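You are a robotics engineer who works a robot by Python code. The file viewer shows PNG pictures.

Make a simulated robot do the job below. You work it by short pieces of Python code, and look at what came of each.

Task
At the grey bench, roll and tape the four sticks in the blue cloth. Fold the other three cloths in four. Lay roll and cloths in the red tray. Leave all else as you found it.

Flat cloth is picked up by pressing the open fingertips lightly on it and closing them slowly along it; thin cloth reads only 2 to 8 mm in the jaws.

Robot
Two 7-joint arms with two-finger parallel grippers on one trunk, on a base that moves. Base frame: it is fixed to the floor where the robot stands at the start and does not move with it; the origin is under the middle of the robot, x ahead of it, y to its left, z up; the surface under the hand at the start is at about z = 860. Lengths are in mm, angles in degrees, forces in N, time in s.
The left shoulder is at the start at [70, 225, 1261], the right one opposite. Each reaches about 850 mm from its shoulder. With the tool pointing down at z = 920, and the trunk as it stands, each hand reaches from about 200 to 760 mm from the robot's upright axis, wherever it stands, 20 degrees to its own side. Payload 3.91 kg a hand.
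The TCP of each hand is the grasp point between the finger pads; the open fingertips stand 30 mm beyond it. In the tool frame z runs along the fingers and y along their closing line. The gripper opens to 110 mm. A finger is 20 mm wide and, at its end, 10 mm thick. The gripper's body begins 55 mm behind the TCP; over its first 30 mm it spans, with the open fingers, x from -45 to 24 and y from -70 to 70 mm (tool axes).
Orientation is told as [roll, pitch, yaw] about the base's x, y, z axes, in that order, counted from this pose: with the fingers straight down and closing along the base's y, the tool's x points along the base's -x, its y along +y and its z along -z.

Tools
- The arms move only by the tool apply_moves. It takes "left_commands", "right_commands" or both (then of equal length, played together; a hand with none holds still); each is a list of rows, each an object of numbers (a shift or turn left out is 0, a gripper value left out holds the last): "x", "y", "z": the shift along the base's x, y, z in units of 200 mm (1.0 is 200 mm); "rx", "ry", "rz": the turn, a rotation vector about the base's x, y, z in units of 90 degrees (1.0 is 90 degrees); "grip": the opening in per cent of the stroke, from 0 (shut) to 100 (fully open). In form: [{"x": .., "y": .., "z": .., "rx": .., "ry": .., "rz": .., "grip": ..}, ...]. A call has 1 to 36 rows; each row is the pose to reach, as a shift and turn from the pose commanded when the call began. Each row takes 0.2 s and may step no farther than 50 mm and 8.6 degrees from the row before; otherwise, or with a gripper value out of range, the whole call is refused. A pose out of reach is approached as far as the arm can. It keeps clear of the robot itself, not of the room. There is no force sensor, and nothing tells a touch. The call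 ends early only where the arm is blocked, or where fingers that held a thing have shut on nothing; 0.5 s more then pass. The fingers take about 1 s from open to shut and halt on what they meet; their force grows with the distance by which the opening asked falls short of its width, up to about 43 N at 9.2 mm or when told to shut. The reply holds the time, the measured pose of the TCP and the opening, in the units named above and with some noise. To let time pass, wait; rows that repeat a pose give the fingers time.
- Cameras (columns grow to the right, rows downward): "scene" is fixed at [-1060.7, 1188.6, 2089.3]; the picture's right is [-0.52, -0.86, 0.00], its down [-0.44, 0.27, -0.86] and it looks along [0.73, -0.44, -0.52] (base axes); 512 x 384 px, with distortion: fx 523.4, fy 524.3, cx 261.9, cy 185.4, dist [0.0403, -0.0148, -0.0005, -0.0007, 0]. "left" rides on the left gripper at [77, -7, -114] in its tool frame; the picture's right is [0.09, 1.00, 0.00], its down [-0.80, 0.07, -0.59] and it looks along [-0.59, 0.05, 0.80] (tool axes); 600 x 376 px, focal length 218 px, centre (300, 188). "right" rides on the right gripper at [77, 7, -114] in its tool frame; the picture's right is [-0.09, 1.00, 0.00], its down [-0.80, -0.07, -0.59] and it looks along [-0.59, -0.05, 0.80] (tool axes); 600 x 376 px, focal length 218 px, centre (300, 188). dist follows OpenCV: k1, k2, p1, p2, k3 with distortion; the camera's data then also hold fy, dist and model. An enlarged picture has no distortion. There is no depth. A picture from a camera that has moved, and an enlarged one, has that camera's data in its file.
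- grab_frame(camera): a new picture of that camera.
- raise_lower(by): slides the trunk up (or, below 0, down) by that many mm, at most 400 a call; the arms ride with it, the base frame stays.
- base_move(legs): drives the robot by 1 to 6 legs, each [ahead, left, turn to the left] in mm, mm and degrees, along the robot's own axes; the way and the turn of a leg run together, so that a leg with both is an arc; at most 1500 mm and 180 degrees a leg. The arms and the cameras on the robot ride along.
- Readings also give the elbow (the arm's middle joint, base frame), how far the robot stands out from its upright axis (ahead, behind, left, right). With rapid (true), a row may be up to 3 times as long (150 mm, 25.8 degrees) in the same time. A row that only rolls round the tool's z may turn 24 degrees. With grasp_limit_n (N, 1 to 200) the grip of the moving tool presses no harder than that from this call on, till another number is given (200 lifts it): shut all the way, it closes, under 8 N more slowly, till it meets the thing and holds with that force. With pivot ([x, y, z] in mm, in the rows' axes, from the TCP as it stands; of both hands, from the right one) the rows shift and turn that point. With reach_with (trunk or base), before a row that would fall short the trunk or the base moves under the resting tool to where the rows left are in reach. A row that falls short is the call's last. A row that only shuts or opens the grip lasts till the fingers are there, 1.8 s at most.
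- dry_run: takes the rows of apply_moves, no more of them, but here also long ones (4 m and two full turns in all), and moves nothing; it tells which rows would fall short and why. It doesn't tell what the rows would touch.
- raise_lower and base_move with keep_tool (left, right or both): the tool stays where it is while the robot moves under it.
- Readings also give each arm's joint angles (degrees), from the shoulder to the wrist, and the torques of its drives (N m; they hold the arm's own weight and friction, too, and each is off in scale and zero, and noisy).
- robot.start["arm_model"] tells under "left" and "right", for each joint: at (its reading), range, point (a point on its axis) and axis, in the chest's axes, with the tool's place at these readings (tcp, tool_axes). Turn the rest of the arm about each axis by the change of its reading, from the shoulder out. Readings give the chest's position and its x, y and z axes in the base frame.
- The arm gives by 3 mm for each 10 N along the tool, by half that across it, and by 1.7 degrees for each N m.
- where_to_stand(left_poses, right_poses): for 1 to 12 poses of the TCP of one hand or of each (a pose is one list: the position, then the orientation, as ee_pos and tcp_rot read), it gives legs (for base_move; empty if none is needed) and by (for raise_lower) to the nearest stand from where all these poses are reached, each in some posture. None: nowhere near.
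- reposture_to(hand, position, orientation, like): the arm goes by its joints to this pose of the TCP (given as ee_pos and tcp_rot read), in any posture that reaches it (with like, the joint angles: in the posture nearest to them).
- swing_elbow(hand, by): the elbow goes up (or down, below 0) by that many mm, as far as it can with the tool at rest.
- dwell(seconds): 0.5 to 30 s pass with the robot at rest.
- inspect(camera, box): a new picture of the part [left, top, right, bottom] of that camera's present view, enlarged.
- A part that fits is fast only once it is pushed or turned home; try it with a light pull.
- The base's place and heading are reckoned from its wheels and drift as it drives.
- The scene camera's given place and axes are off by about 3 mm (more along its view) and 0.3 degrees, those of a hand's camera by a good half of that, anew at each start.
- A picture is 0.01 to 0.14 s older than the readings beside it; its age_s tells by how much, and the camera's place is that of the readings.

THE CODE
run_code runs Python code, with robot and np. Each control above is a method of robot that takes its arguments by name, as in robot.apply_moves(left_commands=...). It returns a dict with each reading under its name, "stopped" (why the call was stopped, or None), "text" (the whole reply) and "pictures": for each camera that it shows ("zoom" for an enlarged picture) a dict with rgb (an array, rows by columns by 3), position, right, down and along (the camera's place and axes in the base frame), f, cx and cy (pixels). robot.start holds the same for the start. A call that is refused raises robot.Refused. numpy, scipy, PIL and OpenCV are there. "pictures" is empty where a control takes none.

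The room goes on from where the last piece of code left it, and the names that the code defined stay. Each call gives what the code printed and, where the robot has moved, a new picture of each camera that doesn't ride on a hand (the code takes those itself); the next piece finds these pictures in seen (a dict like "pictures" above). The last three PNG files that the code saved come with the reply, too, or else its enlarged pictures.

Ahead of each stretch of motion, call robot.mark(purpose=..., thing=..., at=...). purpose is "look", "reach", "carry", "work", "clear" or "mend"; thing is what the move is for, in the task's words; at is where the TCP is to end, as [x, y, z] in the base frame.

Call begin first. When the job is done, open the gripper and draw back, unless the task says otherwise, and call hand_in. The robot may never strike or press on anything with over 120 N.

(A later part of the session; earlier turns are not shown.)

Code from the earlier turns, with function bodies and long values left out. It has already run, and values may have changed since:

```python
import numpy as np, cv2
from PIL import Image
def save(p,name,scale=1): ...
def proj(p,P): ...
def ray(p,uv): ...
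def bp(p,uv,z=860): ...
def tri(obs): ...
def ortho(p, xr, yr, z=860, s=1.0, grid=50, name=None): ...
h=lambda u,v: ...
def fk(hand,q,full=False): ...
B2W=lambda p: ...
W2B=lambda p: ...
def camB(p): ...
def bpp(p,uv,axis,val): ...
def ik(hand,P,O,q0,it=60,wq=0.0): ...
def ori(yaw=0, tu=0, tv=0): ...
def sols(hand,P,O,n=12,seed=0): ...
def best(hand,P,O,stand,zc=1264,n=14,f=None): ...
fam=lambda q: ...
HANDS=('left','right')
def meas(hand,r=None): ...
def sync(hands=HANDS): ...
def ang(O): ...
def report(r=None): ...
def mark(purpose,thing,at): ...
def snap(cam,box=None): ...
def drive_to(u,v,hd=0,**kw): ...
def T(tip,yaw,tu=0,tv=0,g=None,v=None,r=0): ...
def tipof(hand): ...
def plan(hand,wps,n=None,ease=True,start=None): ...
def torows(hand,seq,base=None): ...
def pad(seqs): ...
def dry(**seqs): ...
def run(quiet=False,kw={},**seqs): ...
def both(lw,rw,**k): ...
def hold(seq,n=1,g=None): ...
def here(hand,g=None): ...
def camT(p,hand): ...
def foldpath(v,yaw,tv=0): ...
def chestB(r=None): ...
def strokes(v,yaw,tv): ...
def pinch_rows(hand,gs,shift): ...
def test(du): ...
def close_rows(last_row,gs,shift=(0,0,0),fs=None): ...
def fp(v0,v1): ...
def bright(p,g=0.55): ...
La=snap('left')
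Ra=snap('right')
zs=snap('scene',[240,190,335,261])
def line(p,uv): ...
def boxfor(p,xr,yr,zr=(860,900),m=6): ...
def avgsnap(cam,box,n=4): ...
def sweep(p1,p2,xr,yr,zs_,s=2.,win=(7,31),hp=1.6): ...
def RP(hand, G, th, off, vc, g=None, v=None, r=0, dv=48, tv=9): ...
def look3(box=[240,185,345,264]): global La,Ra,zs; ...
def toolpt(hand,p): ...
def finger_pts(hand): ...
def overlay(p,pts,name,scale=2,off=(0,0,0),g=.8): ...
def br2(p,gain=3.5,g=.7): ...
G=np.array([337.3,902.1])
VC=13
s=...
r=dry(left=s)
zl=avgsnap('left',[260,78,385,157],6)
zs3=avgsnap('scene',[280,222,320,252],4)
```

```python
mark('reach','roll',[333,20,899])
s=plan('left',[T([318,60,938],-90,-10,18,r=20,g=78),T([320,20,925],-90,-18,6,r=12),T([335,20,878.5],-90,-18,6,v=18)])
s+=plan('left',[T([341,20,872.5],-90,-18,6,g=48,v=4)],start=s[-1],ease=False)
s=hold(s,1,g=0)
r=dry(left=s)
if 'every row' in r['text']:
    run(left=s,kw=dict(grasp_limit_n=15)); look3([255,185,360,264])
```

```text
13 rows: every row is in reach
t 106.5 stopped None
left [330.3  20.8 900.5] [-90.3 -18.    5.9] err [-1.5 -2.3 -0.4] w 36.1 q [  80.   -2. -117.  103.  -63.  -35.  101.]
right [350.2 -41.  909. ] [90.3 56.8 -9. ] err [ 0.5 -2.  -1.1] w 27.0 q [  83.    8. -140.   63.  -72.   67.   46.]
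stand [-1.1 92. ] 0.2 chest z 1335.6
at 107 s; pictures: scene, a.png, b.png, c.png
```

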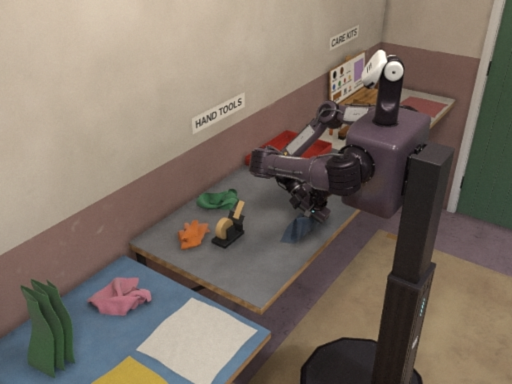

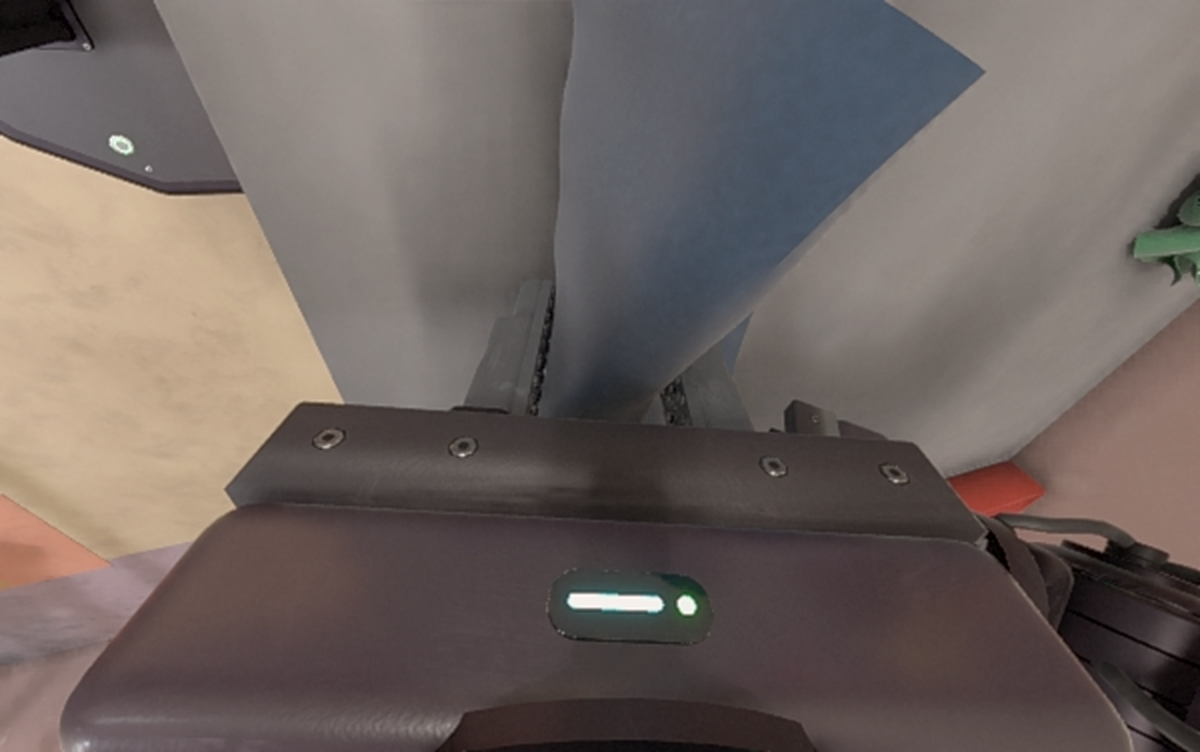

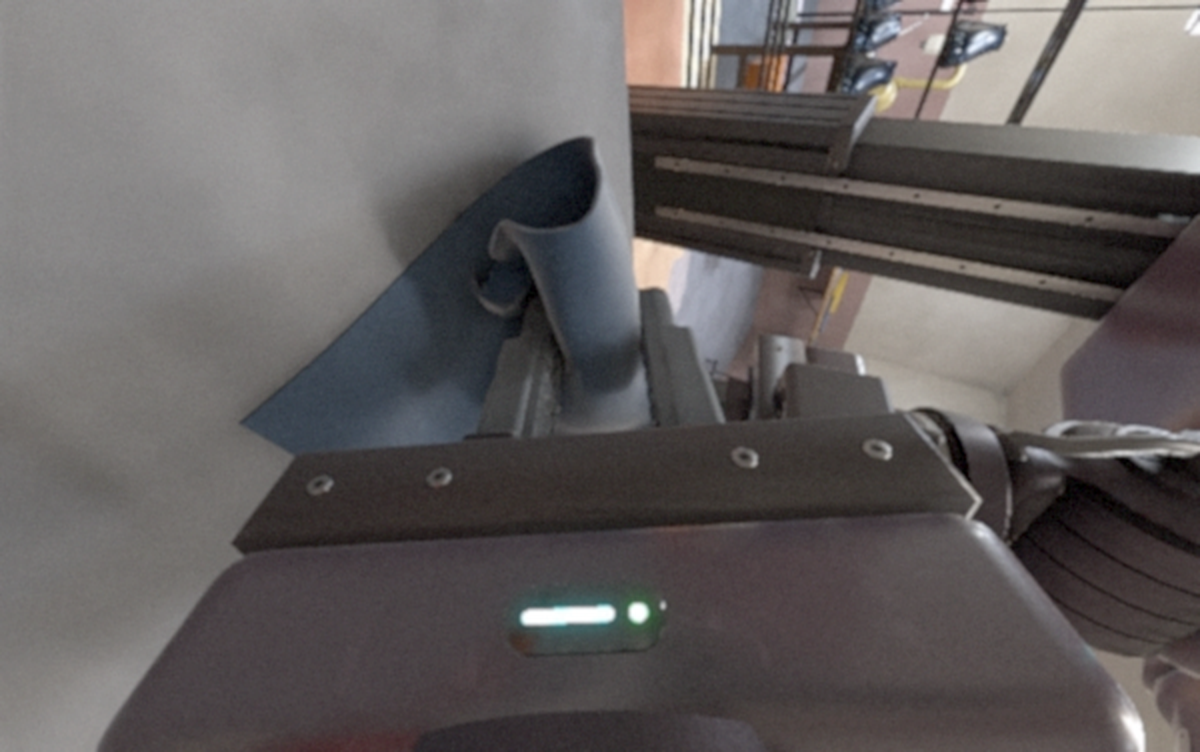

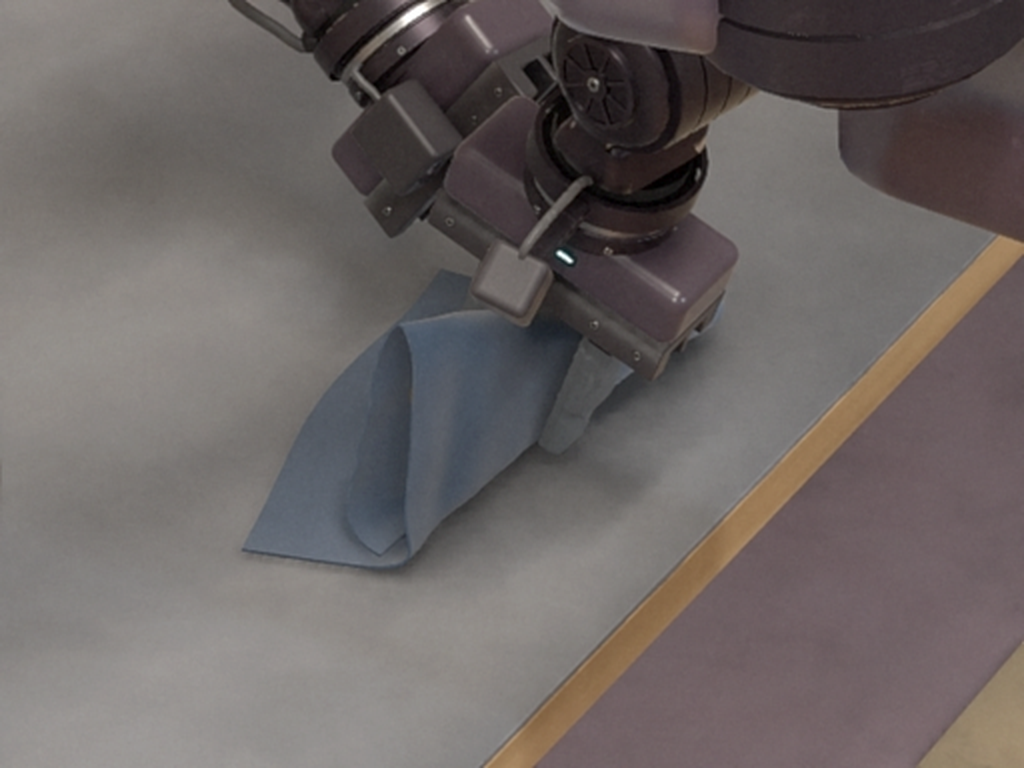

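```python
mark('clear','roll',[335,-110,960])
s=here('right',46)+here('right',46)
s+=plan('right',[RP('right',G,57,(0,-32),VC,v=22,r=12),T([350,-95,945],90,35,-18,r=20),T([335,-108,930],90,10,-28,g=70)],start=s[-1])
r=dry(right=s)
if 'every row' in r['text']:
    run(right=s); look3([255,185,360,264])
```

```text
12 rows: every row is in reach
t 110.2 stopped None
left [330.7  20.9 901. ] [-90.2 -18.    6.1] err [-1.  -2.2  0.1] w 27.4 q [  80.   -1. -117.  103.  -63.  -35.  100.]
right [ 339.4 -123.9  955.2] [ 90.    9.8 -27.8] err [-0.2 -1.8 -0.9] w 70.3 q [  93.   70. -123.  117.  -50.   14.   46.]
stand [-1.1 92. ] 0.2 chest z 1334.6
at 110 s; pictures: scene, a.png, b.png, c.png
```

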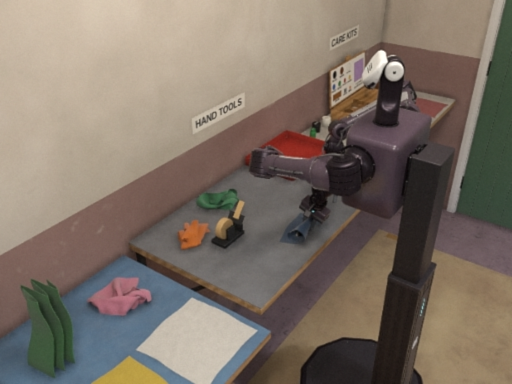

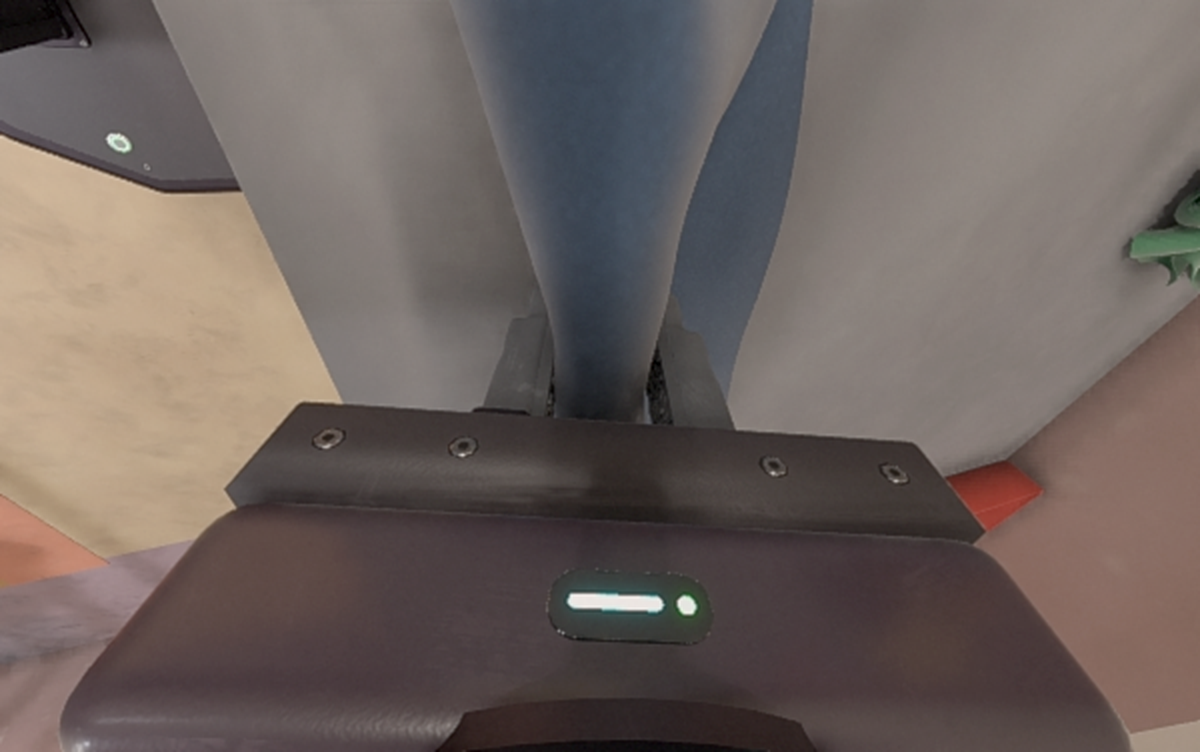

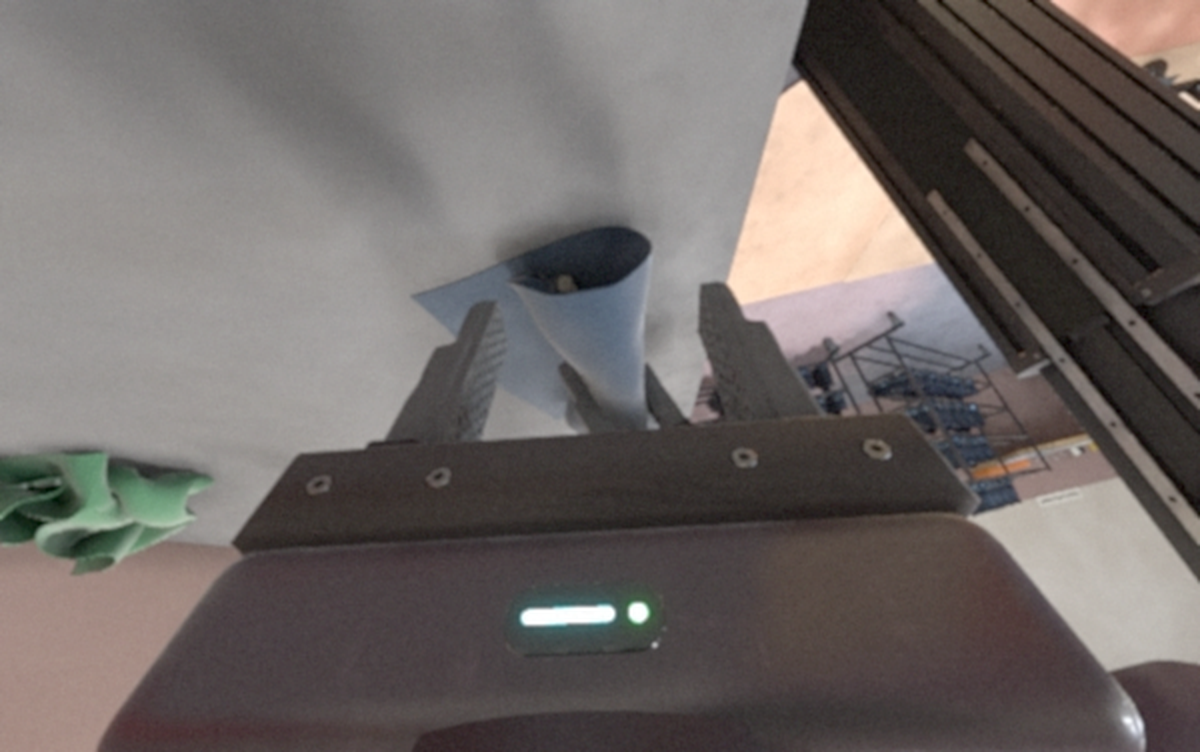

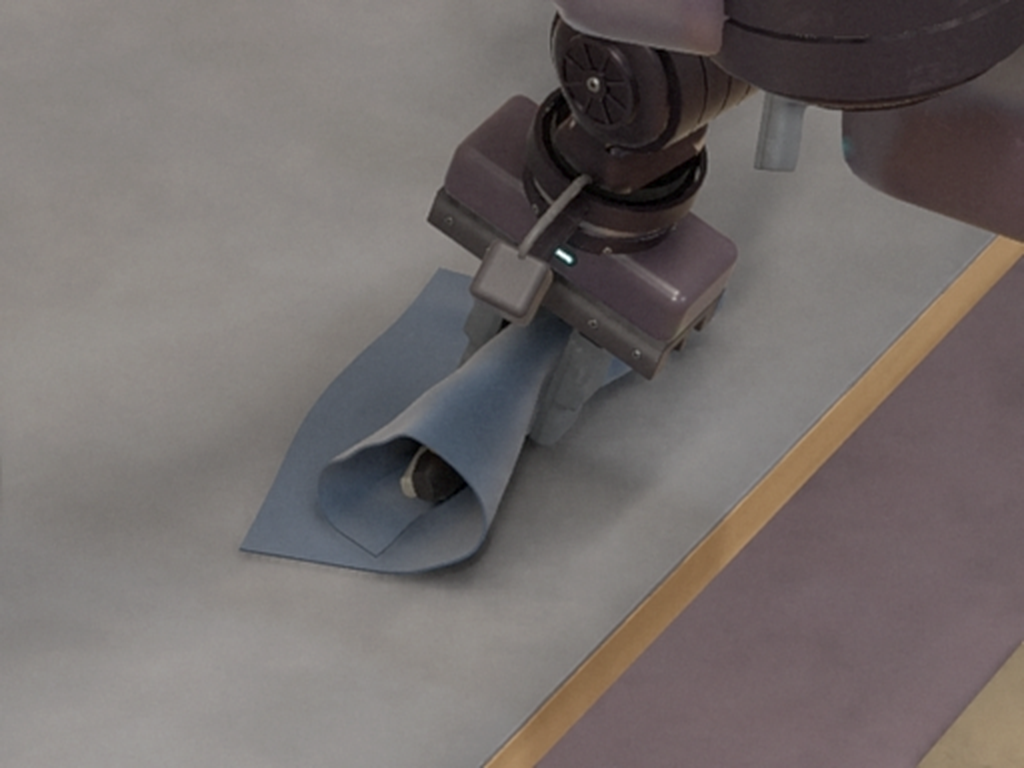

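```python
mark('mend','roll',[325,70,960])
s=plan('left',[T([332,20,880],-90,-18,6,g=56,v=8)],ease=False); s=hold(s,1)
s+=plan('left',[T([322,24,925],-90,-12,6,g=84,v=20,r=15),T([322,66,930],-90,0,9,g=100)],start=s[-1])
r=dry(left=s)
if 'every row' in r['text']:
    run(left=s); look3([255,185,360,264])
```

```text
9 rows: every row is in reach
t 113.3 stopped None
left [322.3  69.7 959.2] [-90.3   0.1   9. ] err [ 0.3 -1.  -0.4] w 100.0 q [  84.   17. -107.  113.  -65.  -14.   92.]
right [ 339.5 -124.1  955.2] [ 90.1  10.1 -27.8] err [-0.1 -2.  -0.9] w 70.3 q [  93.   70. -123.  117.  -50.   14.   46.]
stand [-1.1 92. ] 0.2 chest z 1335.7
at 113 s; pictures: scene, a.png, b.png, c.png
```

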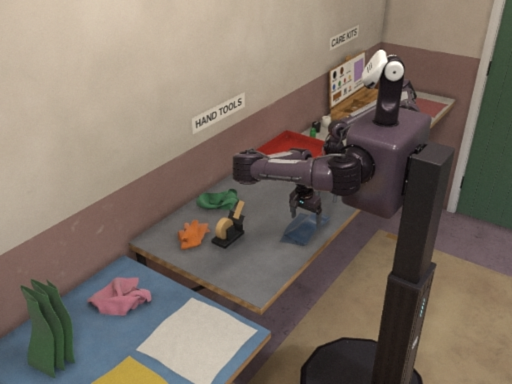

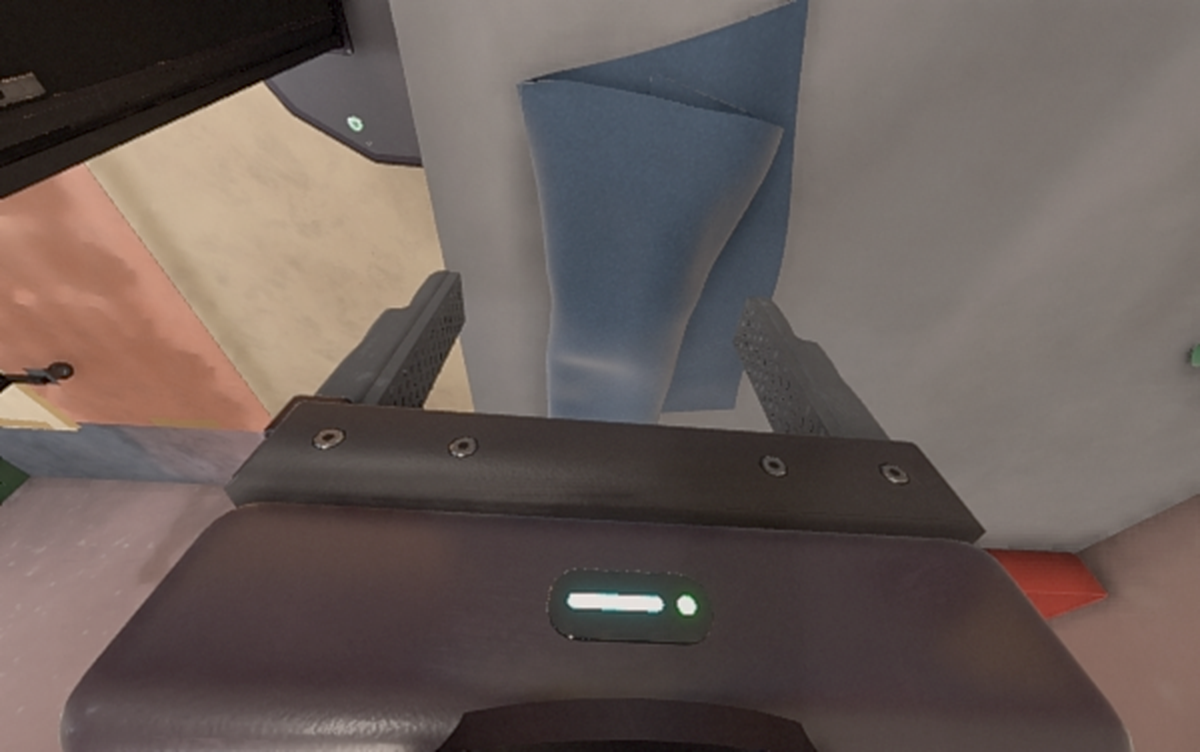

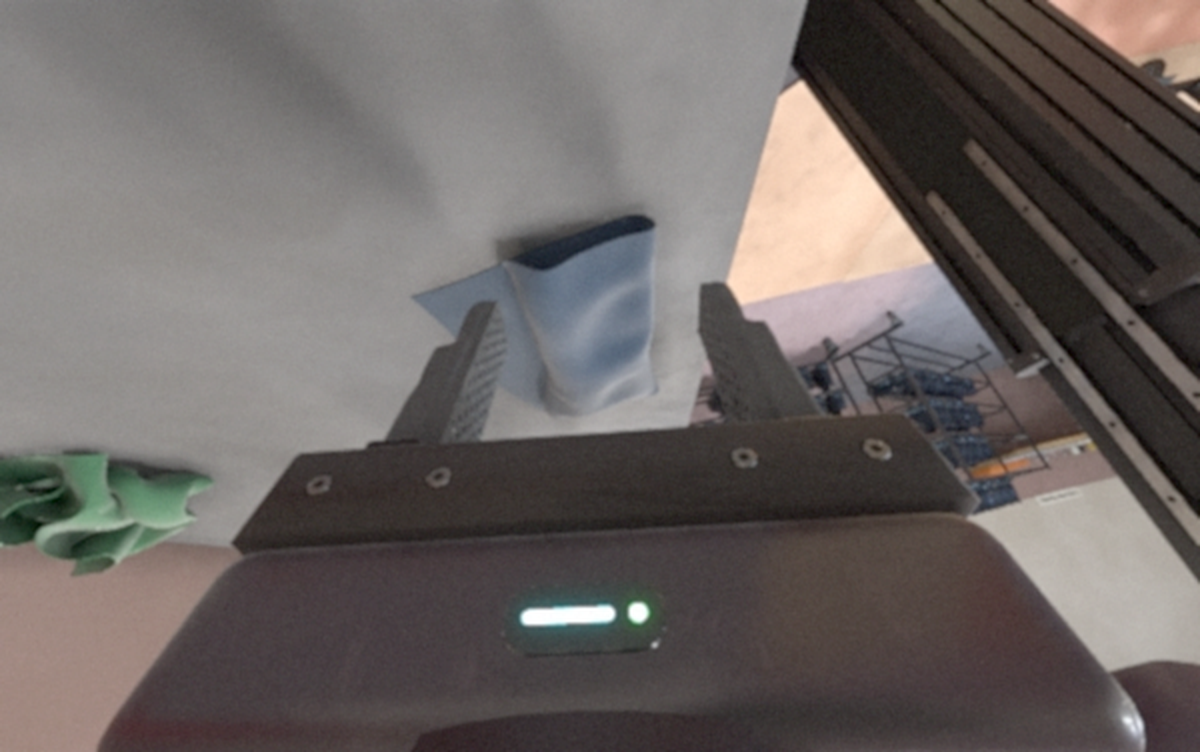

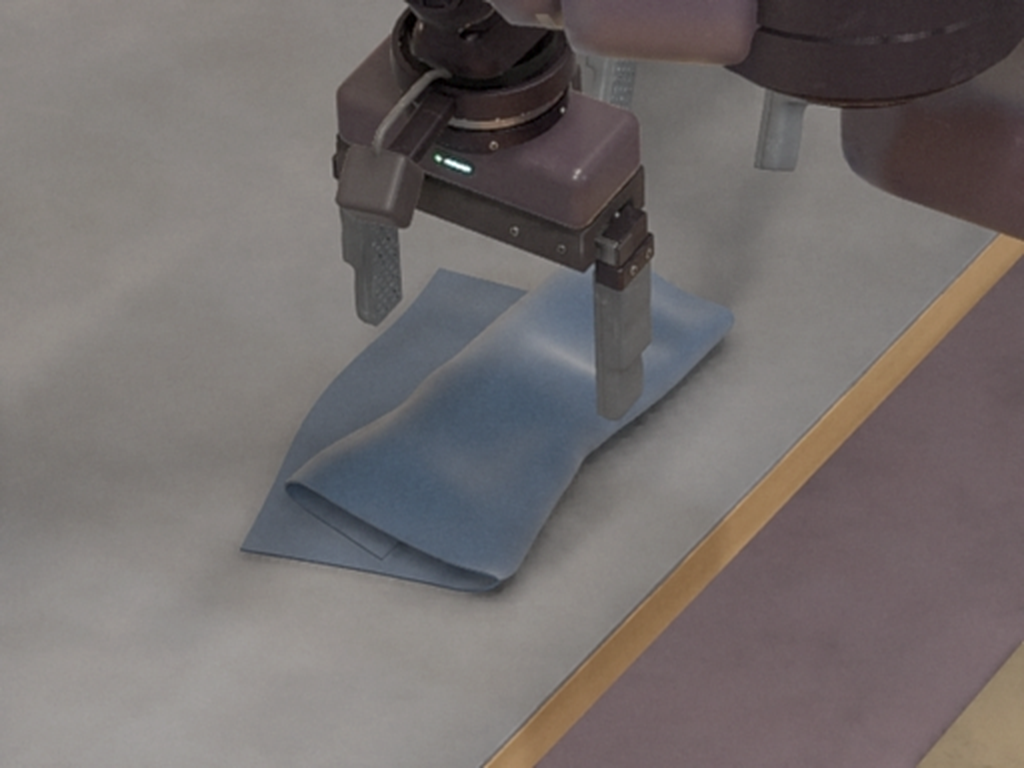

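```python
La2=dict(La); La2['rgb']=bright(La,.7); Ra2=dict(Ra); Ra2['rgb']=bright(Ra,.7); zs2=dict(zs); zs2['rgb']=bright(zs,.8)
i1=ortho(La2,(240,470),(-120,180),z=866,s=2,grid=20); i2=ortho(Ra2,(240,470),(-120,180),z=866,s=2,grid=20); i3=ortho(zs2,(240,470),(-120,180),z=866,s=2,grid=20)
Image.fromarray(np.vstack([np.hstack([i1,i2]),np.hstack([i3,i3*0])])).save('a.png')
zr=avgsnap('right',[235,90,345,160],6); Image.fromarray(br2(zr,2.2,.55)).resize((1200,752),Image.LANCZOS).save('b.png')
print(La['position'],Ra['position'])
```

```text
[ 315.4  163.2 1060.6] [ 343.9 -245.1 1019.6]
at 113 s; pictures: a.png, b.png
```

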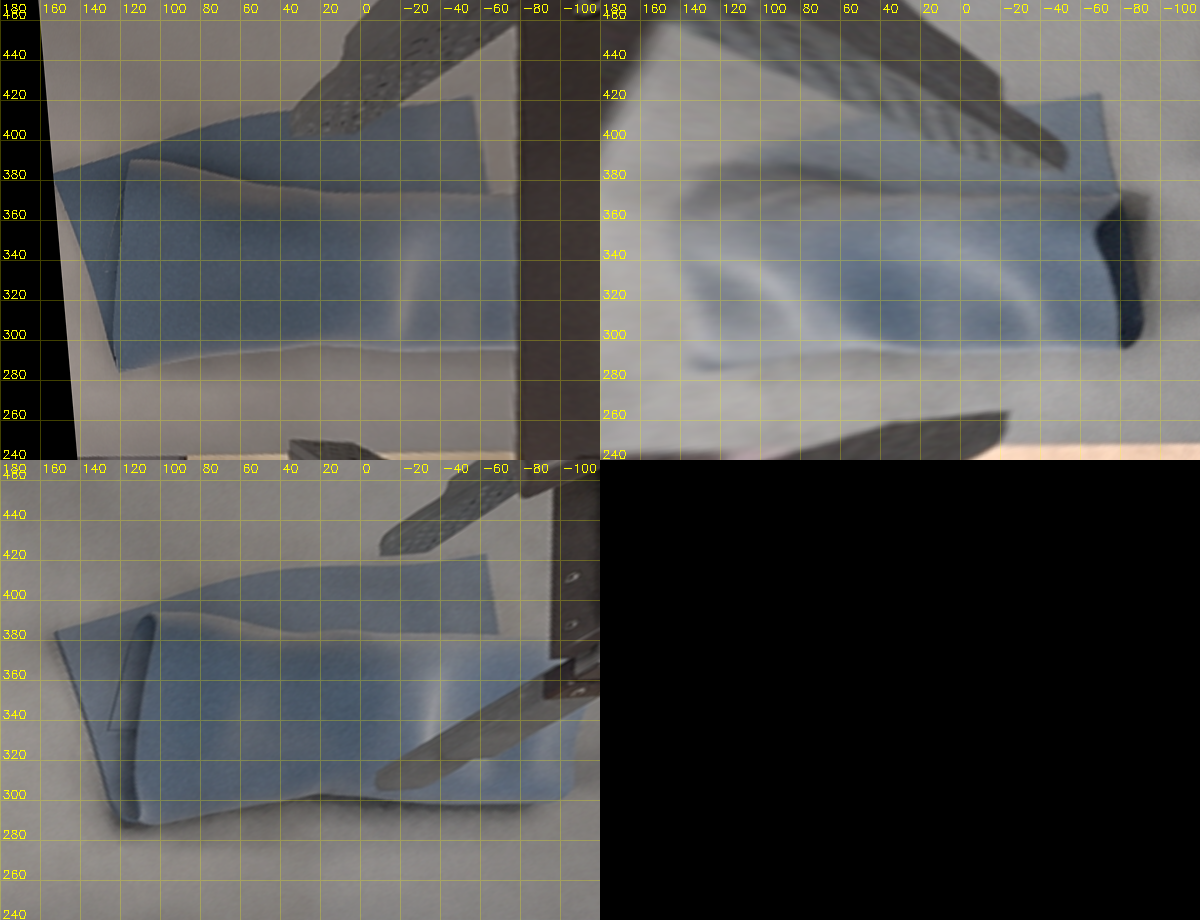

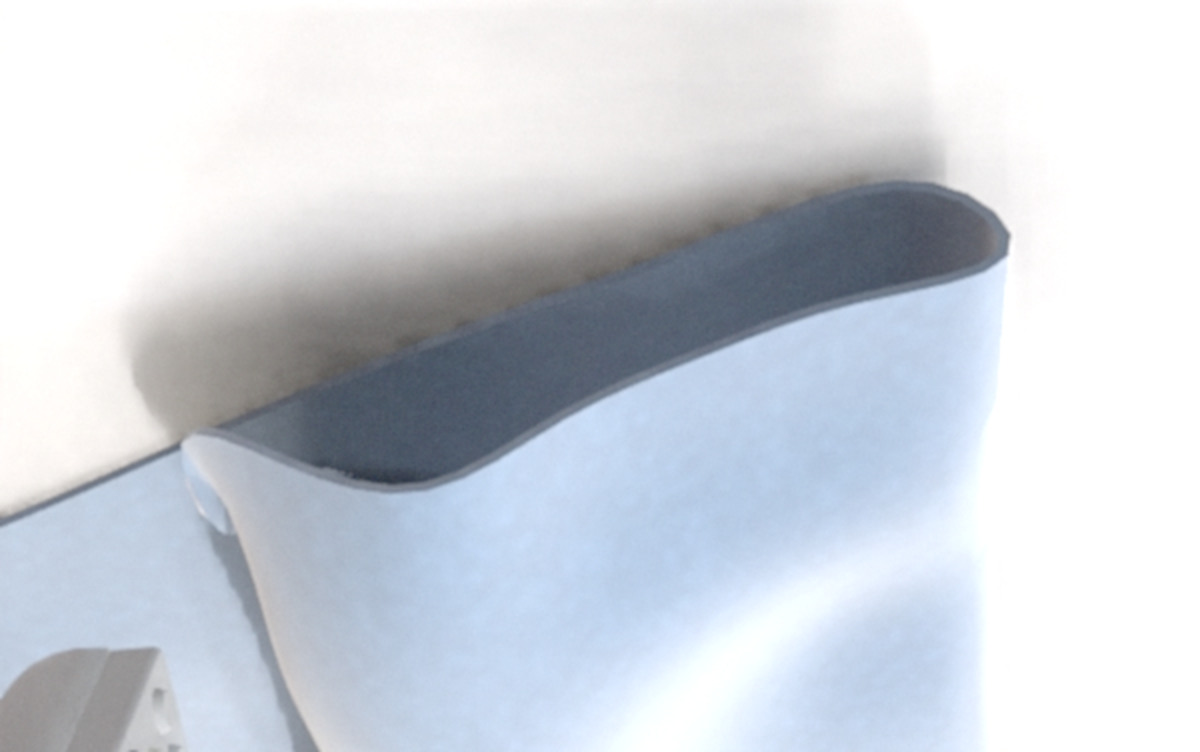

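```python
VC=17
mark('work','roll',[318,VC,896])
s=both([RP('left',(336,915),0,(0,15),VC,g=102,r=10),RP('left',(337,881),0,(0,15),VC,v=18)],[RP('right',(336,925),0,(0,15),VC,g=98,r=14),RP('right',(335,881),0,(0,15),VC,v=18)])
for k in HANDS:
    g0=s[k][-1][2]; gs=list(np.linspace(g0,37,7)[1:])+[37,37]; P,O,_=s[k][-1]; P1=RP(k,(317,881),0,(0,15),VC)['P']
    s[k]+=[(P+(P1-P)*f,O,float(g)) for g,f in zip(gs,np.clip(np.arange(8)/6,0,1))]
r=dry(**s)
if 'every row' in r['text']:
    run(**s,kw=dict(grasp_limit_n=22)); look3([255,185,360,264])
```

```text
14 rows: every row is in reach
t 117.4 stopped None
left [317.   70.5 894.9] [-90.3   0.1   9.1] err [-0.  -0.9 -0.7] w 44.1 q [  77.   16. -113.  106.  -58.  -19.   86.]
right [316.7 -36.6 894.8] [89.9 -0.  -9.1] err [-0.3 -1.6 -0.8] w 43.6 q [  85.   42. -125.  120.  -49.  -19.   70.]
stand [-1.1 92. ] 0.2 chest z 1334.8
at 119 s; pictures: scene, a.png, b.png, c.png
```

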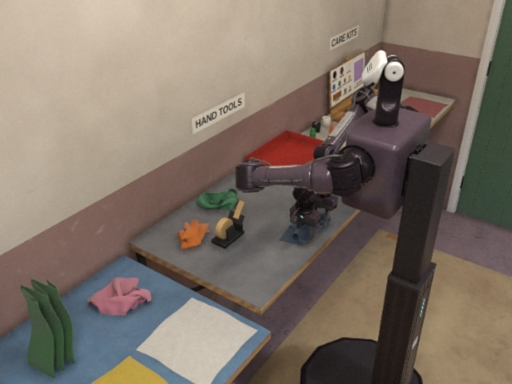

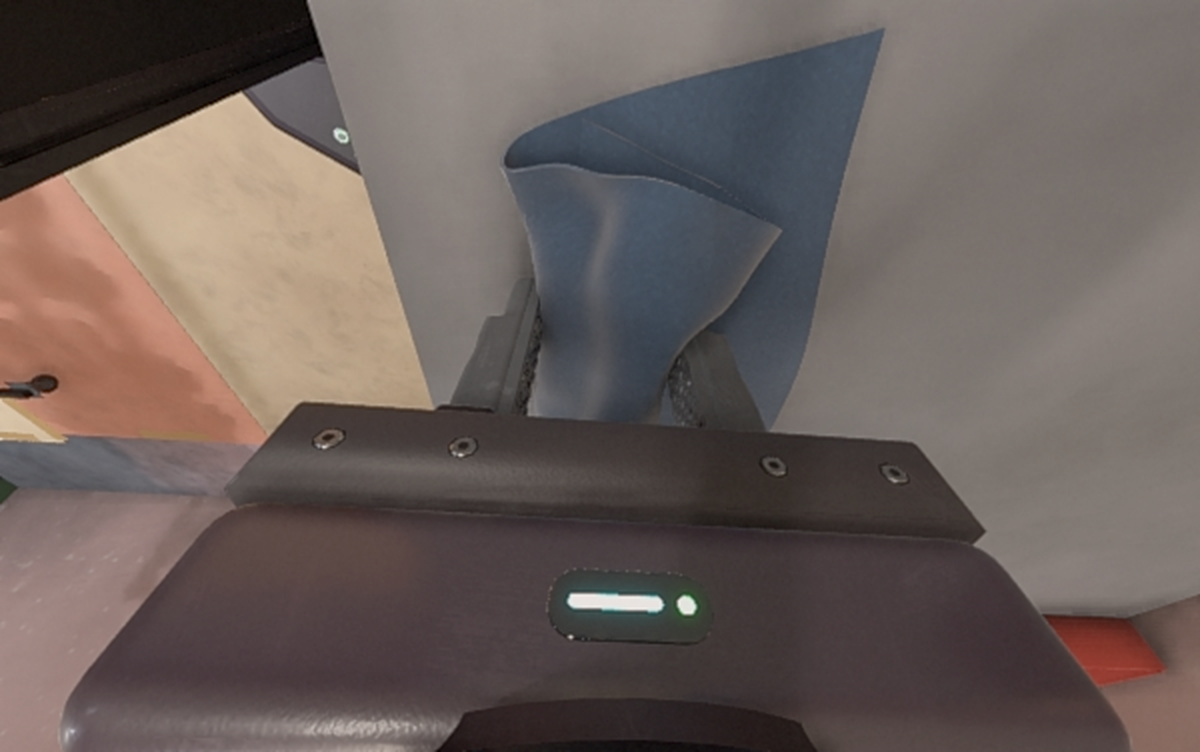

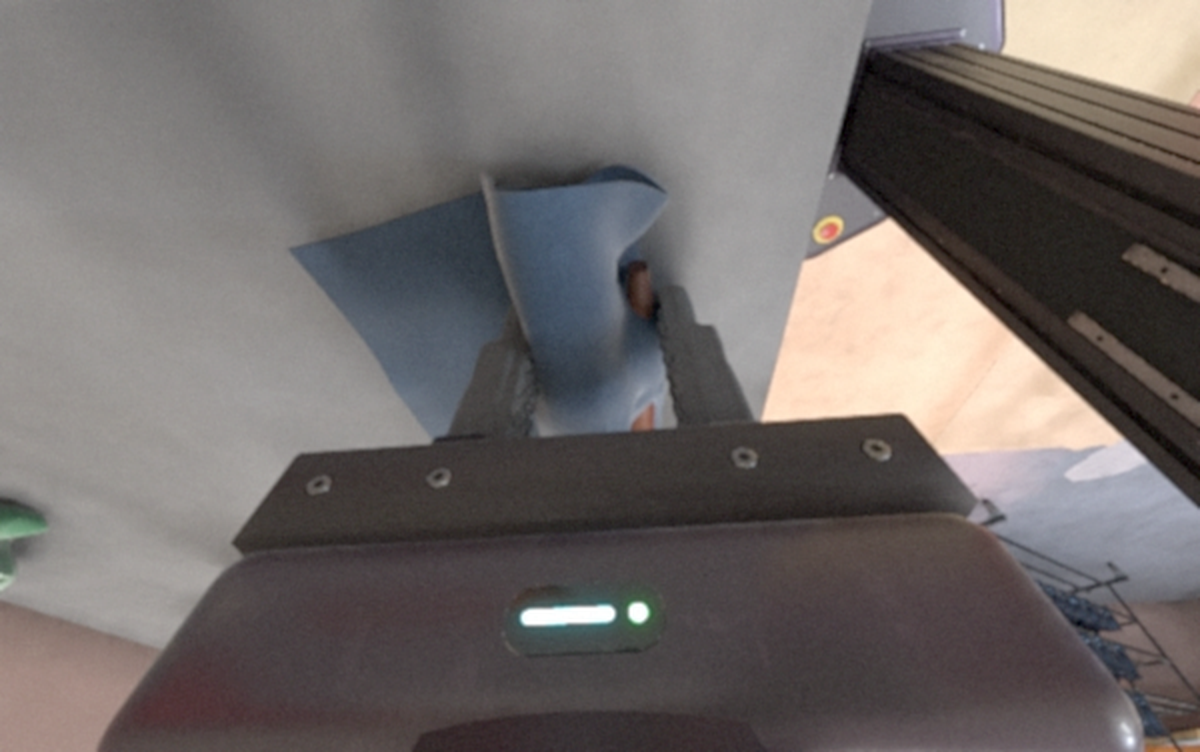

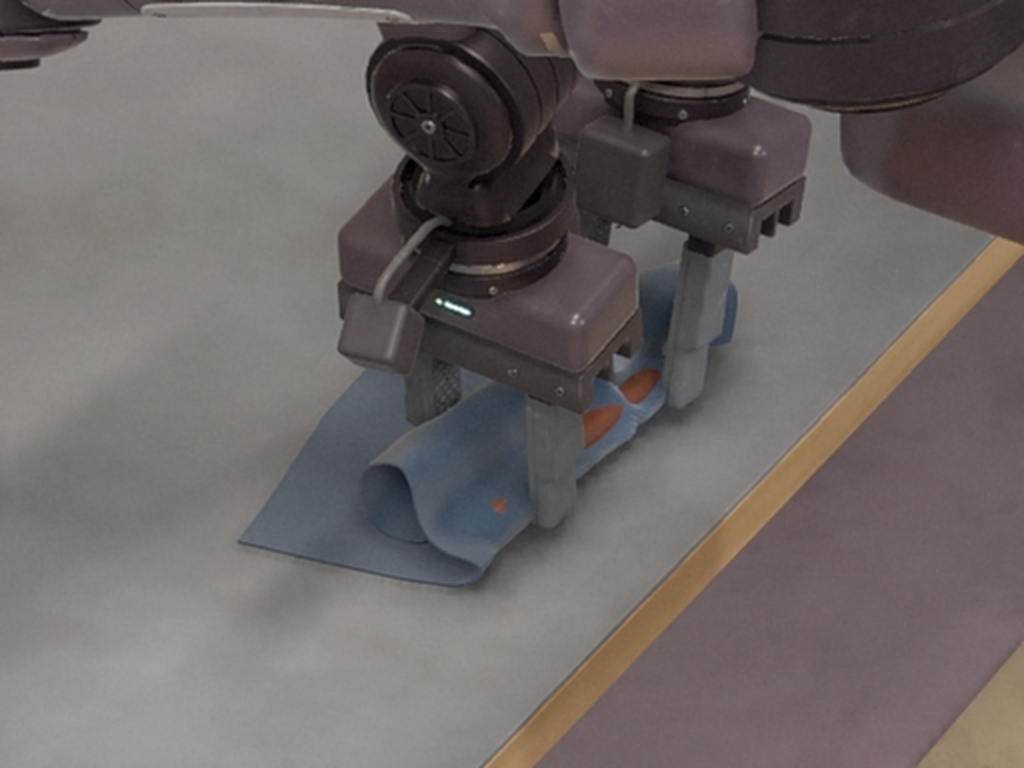

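```python
z1=avgsnap('scene',[288,210,338,248],4); Image.fromarray(br2(z1,1.5,.7)).resize((1024,768),Image.LANCZOS).save('a.png')
z2=avgsnap('right',[215,70,425,220],4); Image.fromarray(br2(z2,1.5,.6)).resize((1200,752),Image.LANCZOS).save('b.png')
z3=avgsnap('left',[215,60,440,215],4); Image.fromarray(br2(z3,1.5,.6)).resize((1200,752),Image.LANCZOS).save('c.png')
print('farL',bp(La,h(883,29),861),'farR',bp(Ra,h(291,249),861),'tuck',bp(La,h(592,120),863))
```

```text
farL [379.4 152.9 861. ] farR [417.4 -64.3 861. ] tuck [310.1 127.4 863. ]
at 129 s; pictures: a.png, b.png, c.png
```

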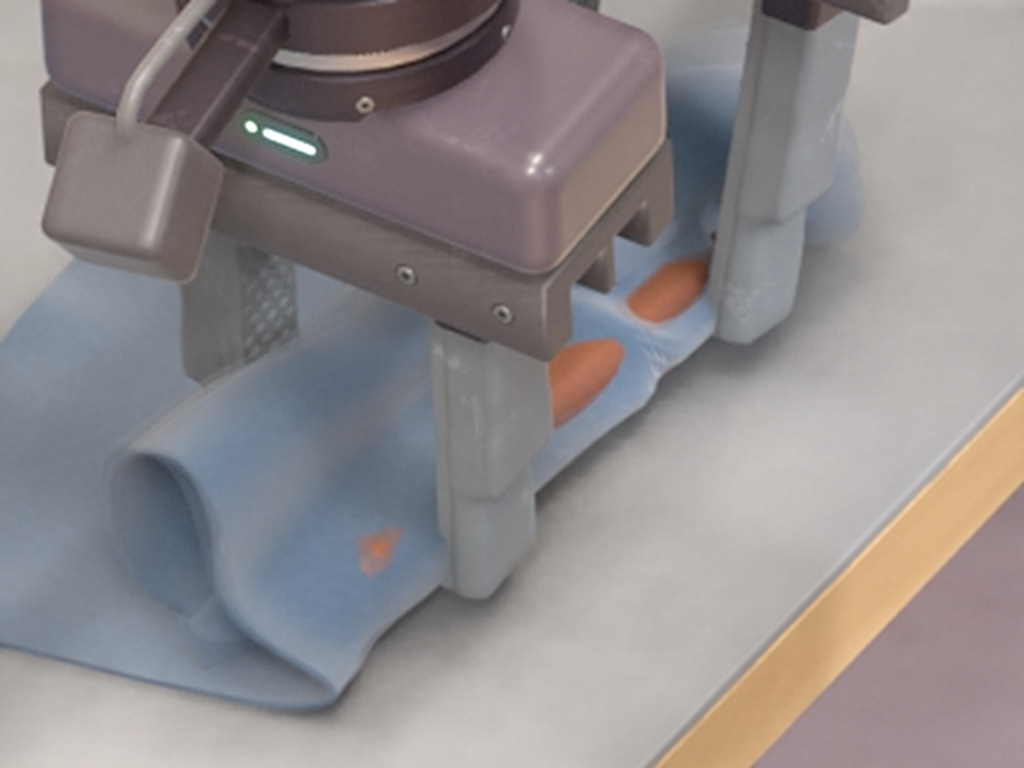

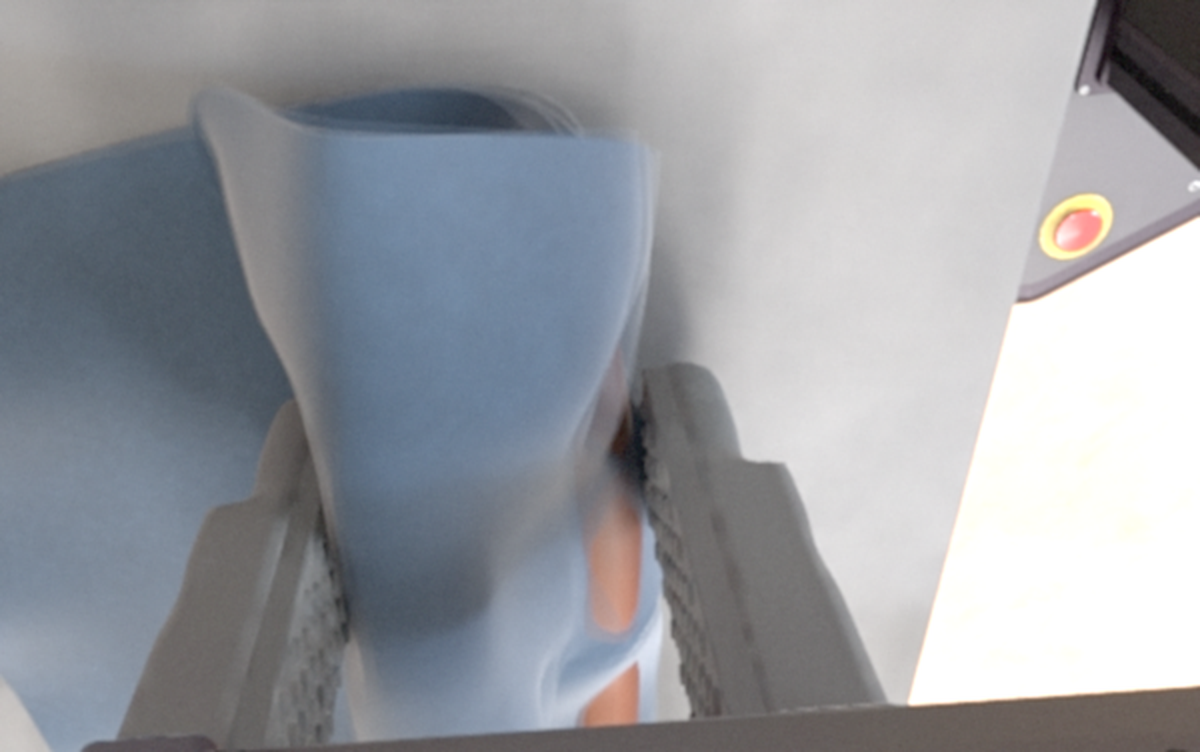

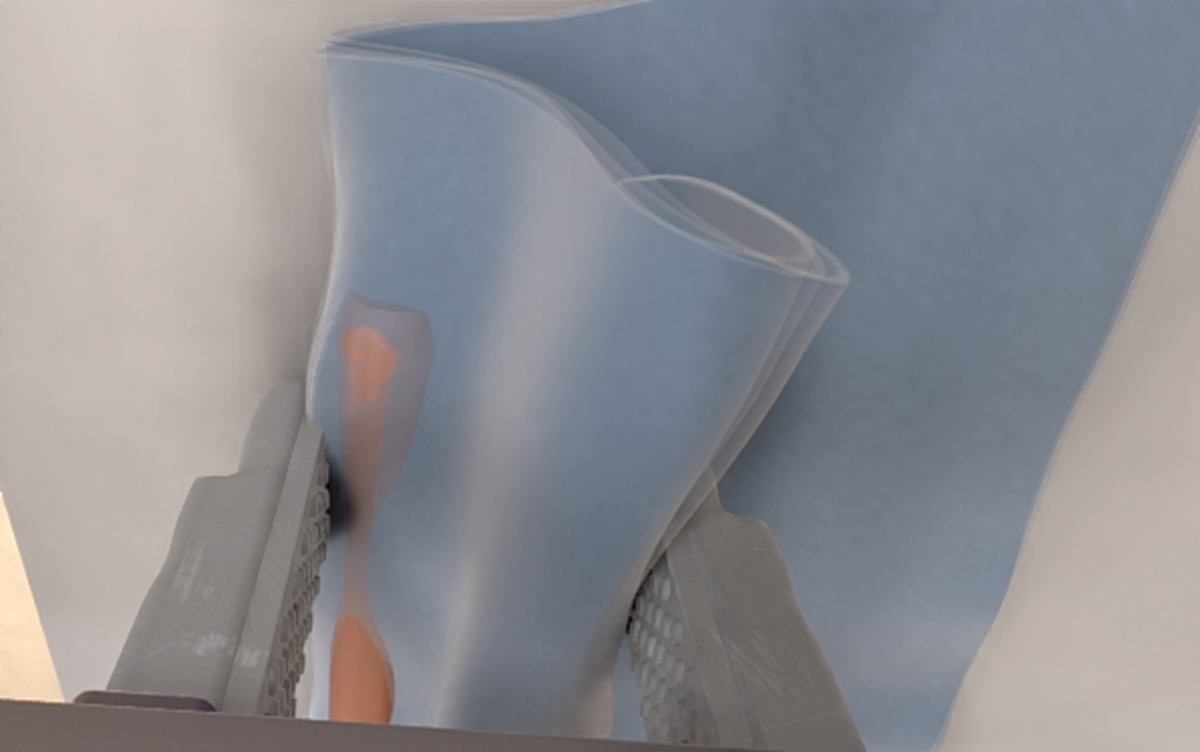

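```python
mark('mend','roll',[318,VC,896])
s={k:here(k,52)+here(k,64)+here(k,64) for k in HANDS}
run(**s); look3([275,205,345,258])
```

```text
t 131.1 stopped None
left [317.8  70.3 895. ] [-90.    0.1   8.9] err [ 0.8 -1.2 -0.6] w 64.2 q [  77.   15. -113.  106.  -58.  -19.   86.]
right [316.8 -36.7 895.2] [90.1  0.  -9. ] err [-0.2 -1.7 -0.4] w 63.4 q [  85.   42. -125.  120.  -49.  -19.   70.]
stand [-1.1 92. ] 0.2 chest z 1334.8
at 131 s; pictures: scene, a.png, b.png, c.png
```

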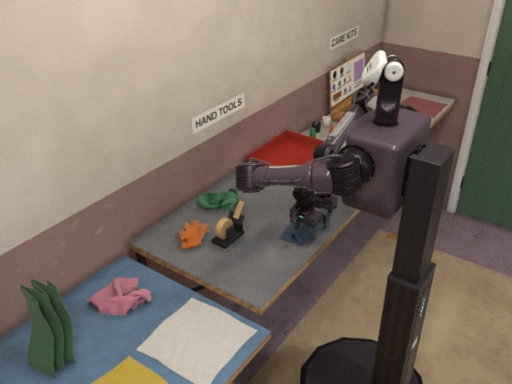

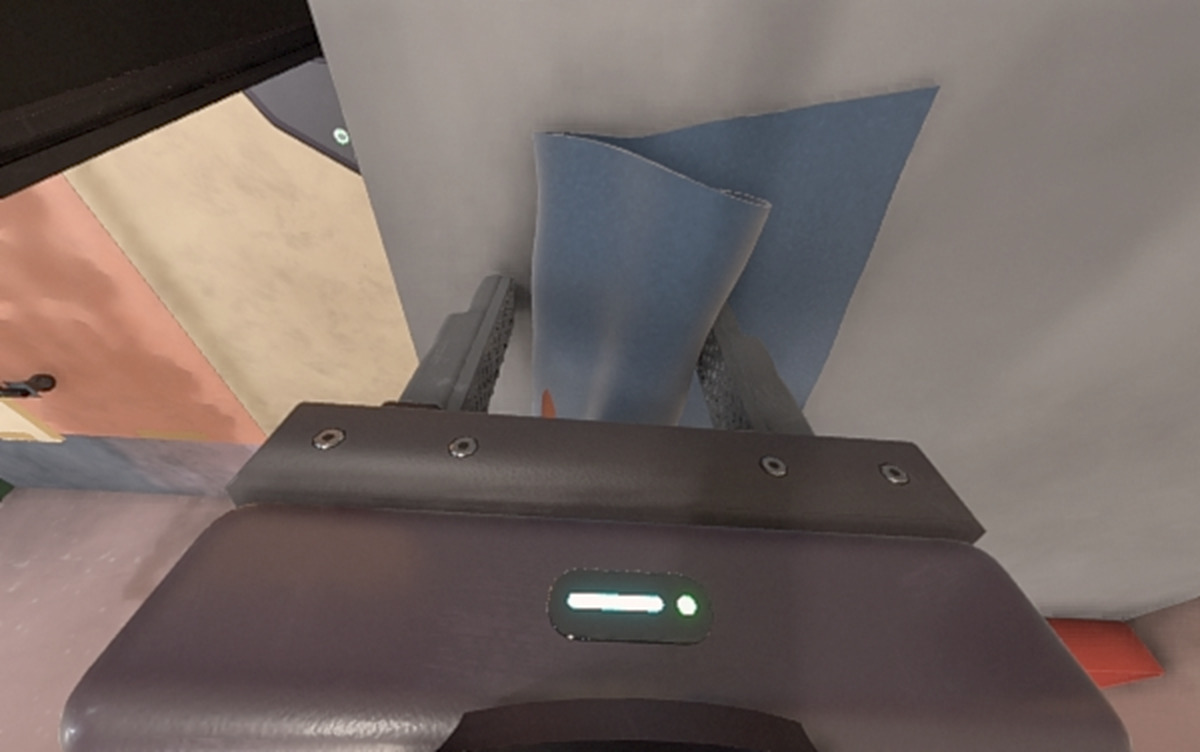

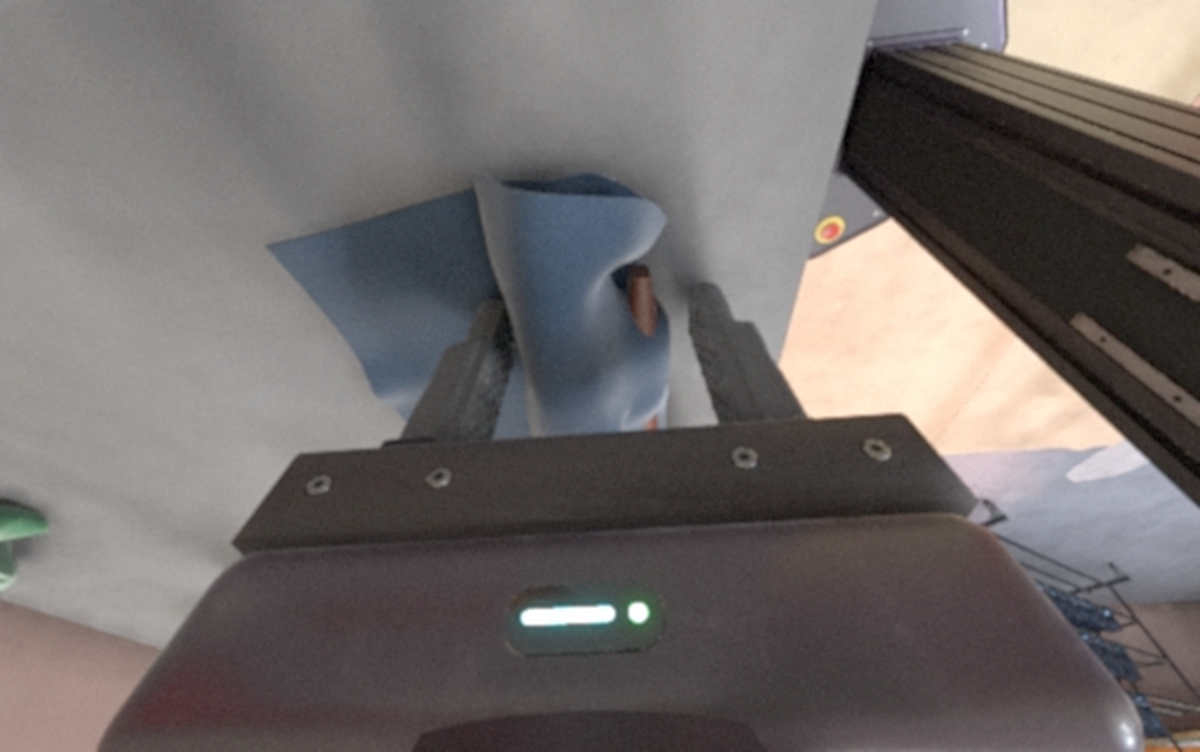

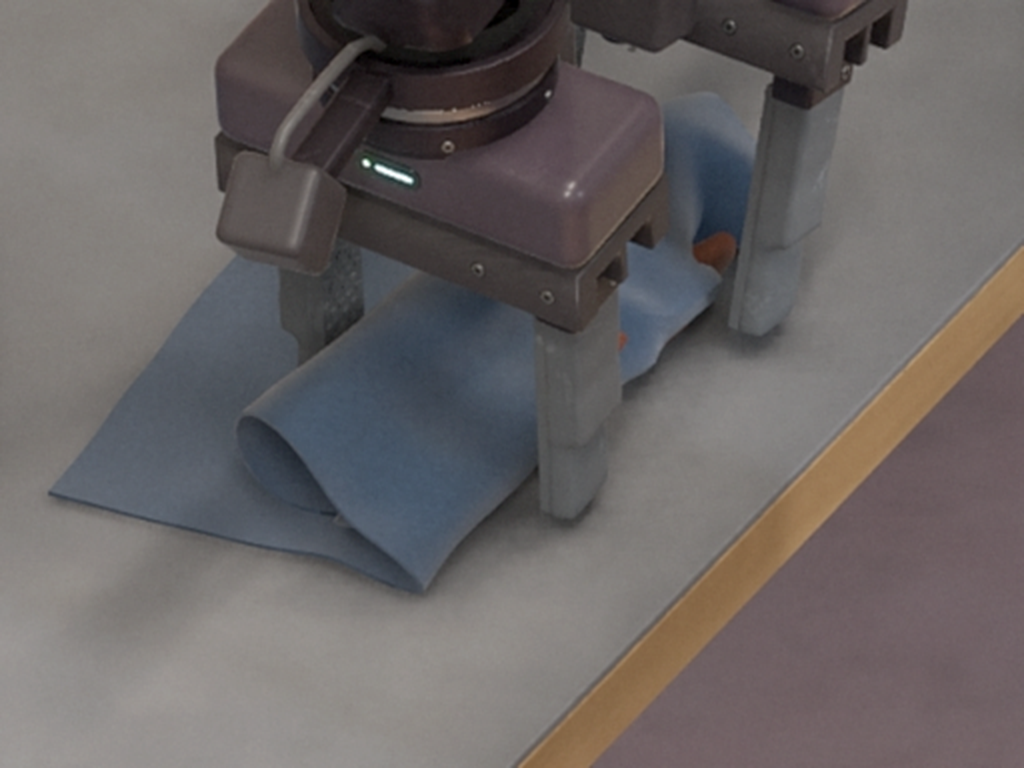

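```python
z2=snap('right',[255,80,385,220]); z2b=snap('right',[255,80,385,220]); 
Image.fromarray(br2(z2,1.6,.6)).resize((1200,752),Image.LANCZOS).save('a.png'); Image.fromarray(br2(z2b,1.6,.6)).resize((1200,752),Image.LANCZOS).save('b.png')
z1=snap('scene',[298,208,338,240]); Image.fromarray(br2(z1,1.5,.7)).resize((1024,768),Image.LANCZOS).save('c.png')
print('tip',bp(Ra,h(640,266),871),'cross',bp(Ra,h(648,335),876))
print('farL',bp(La,h(938,87),861),'farR',bp(Ra,h(267,246),861))
```

```text
tip [301.4 -53.7 871. ] cross [299.5 -28.6 876. ]
farL [398.9 143.5 861. ] farR [424.3 -66.8 861. ]
at 131 s; pictures: a.png, b.png, c.png
```

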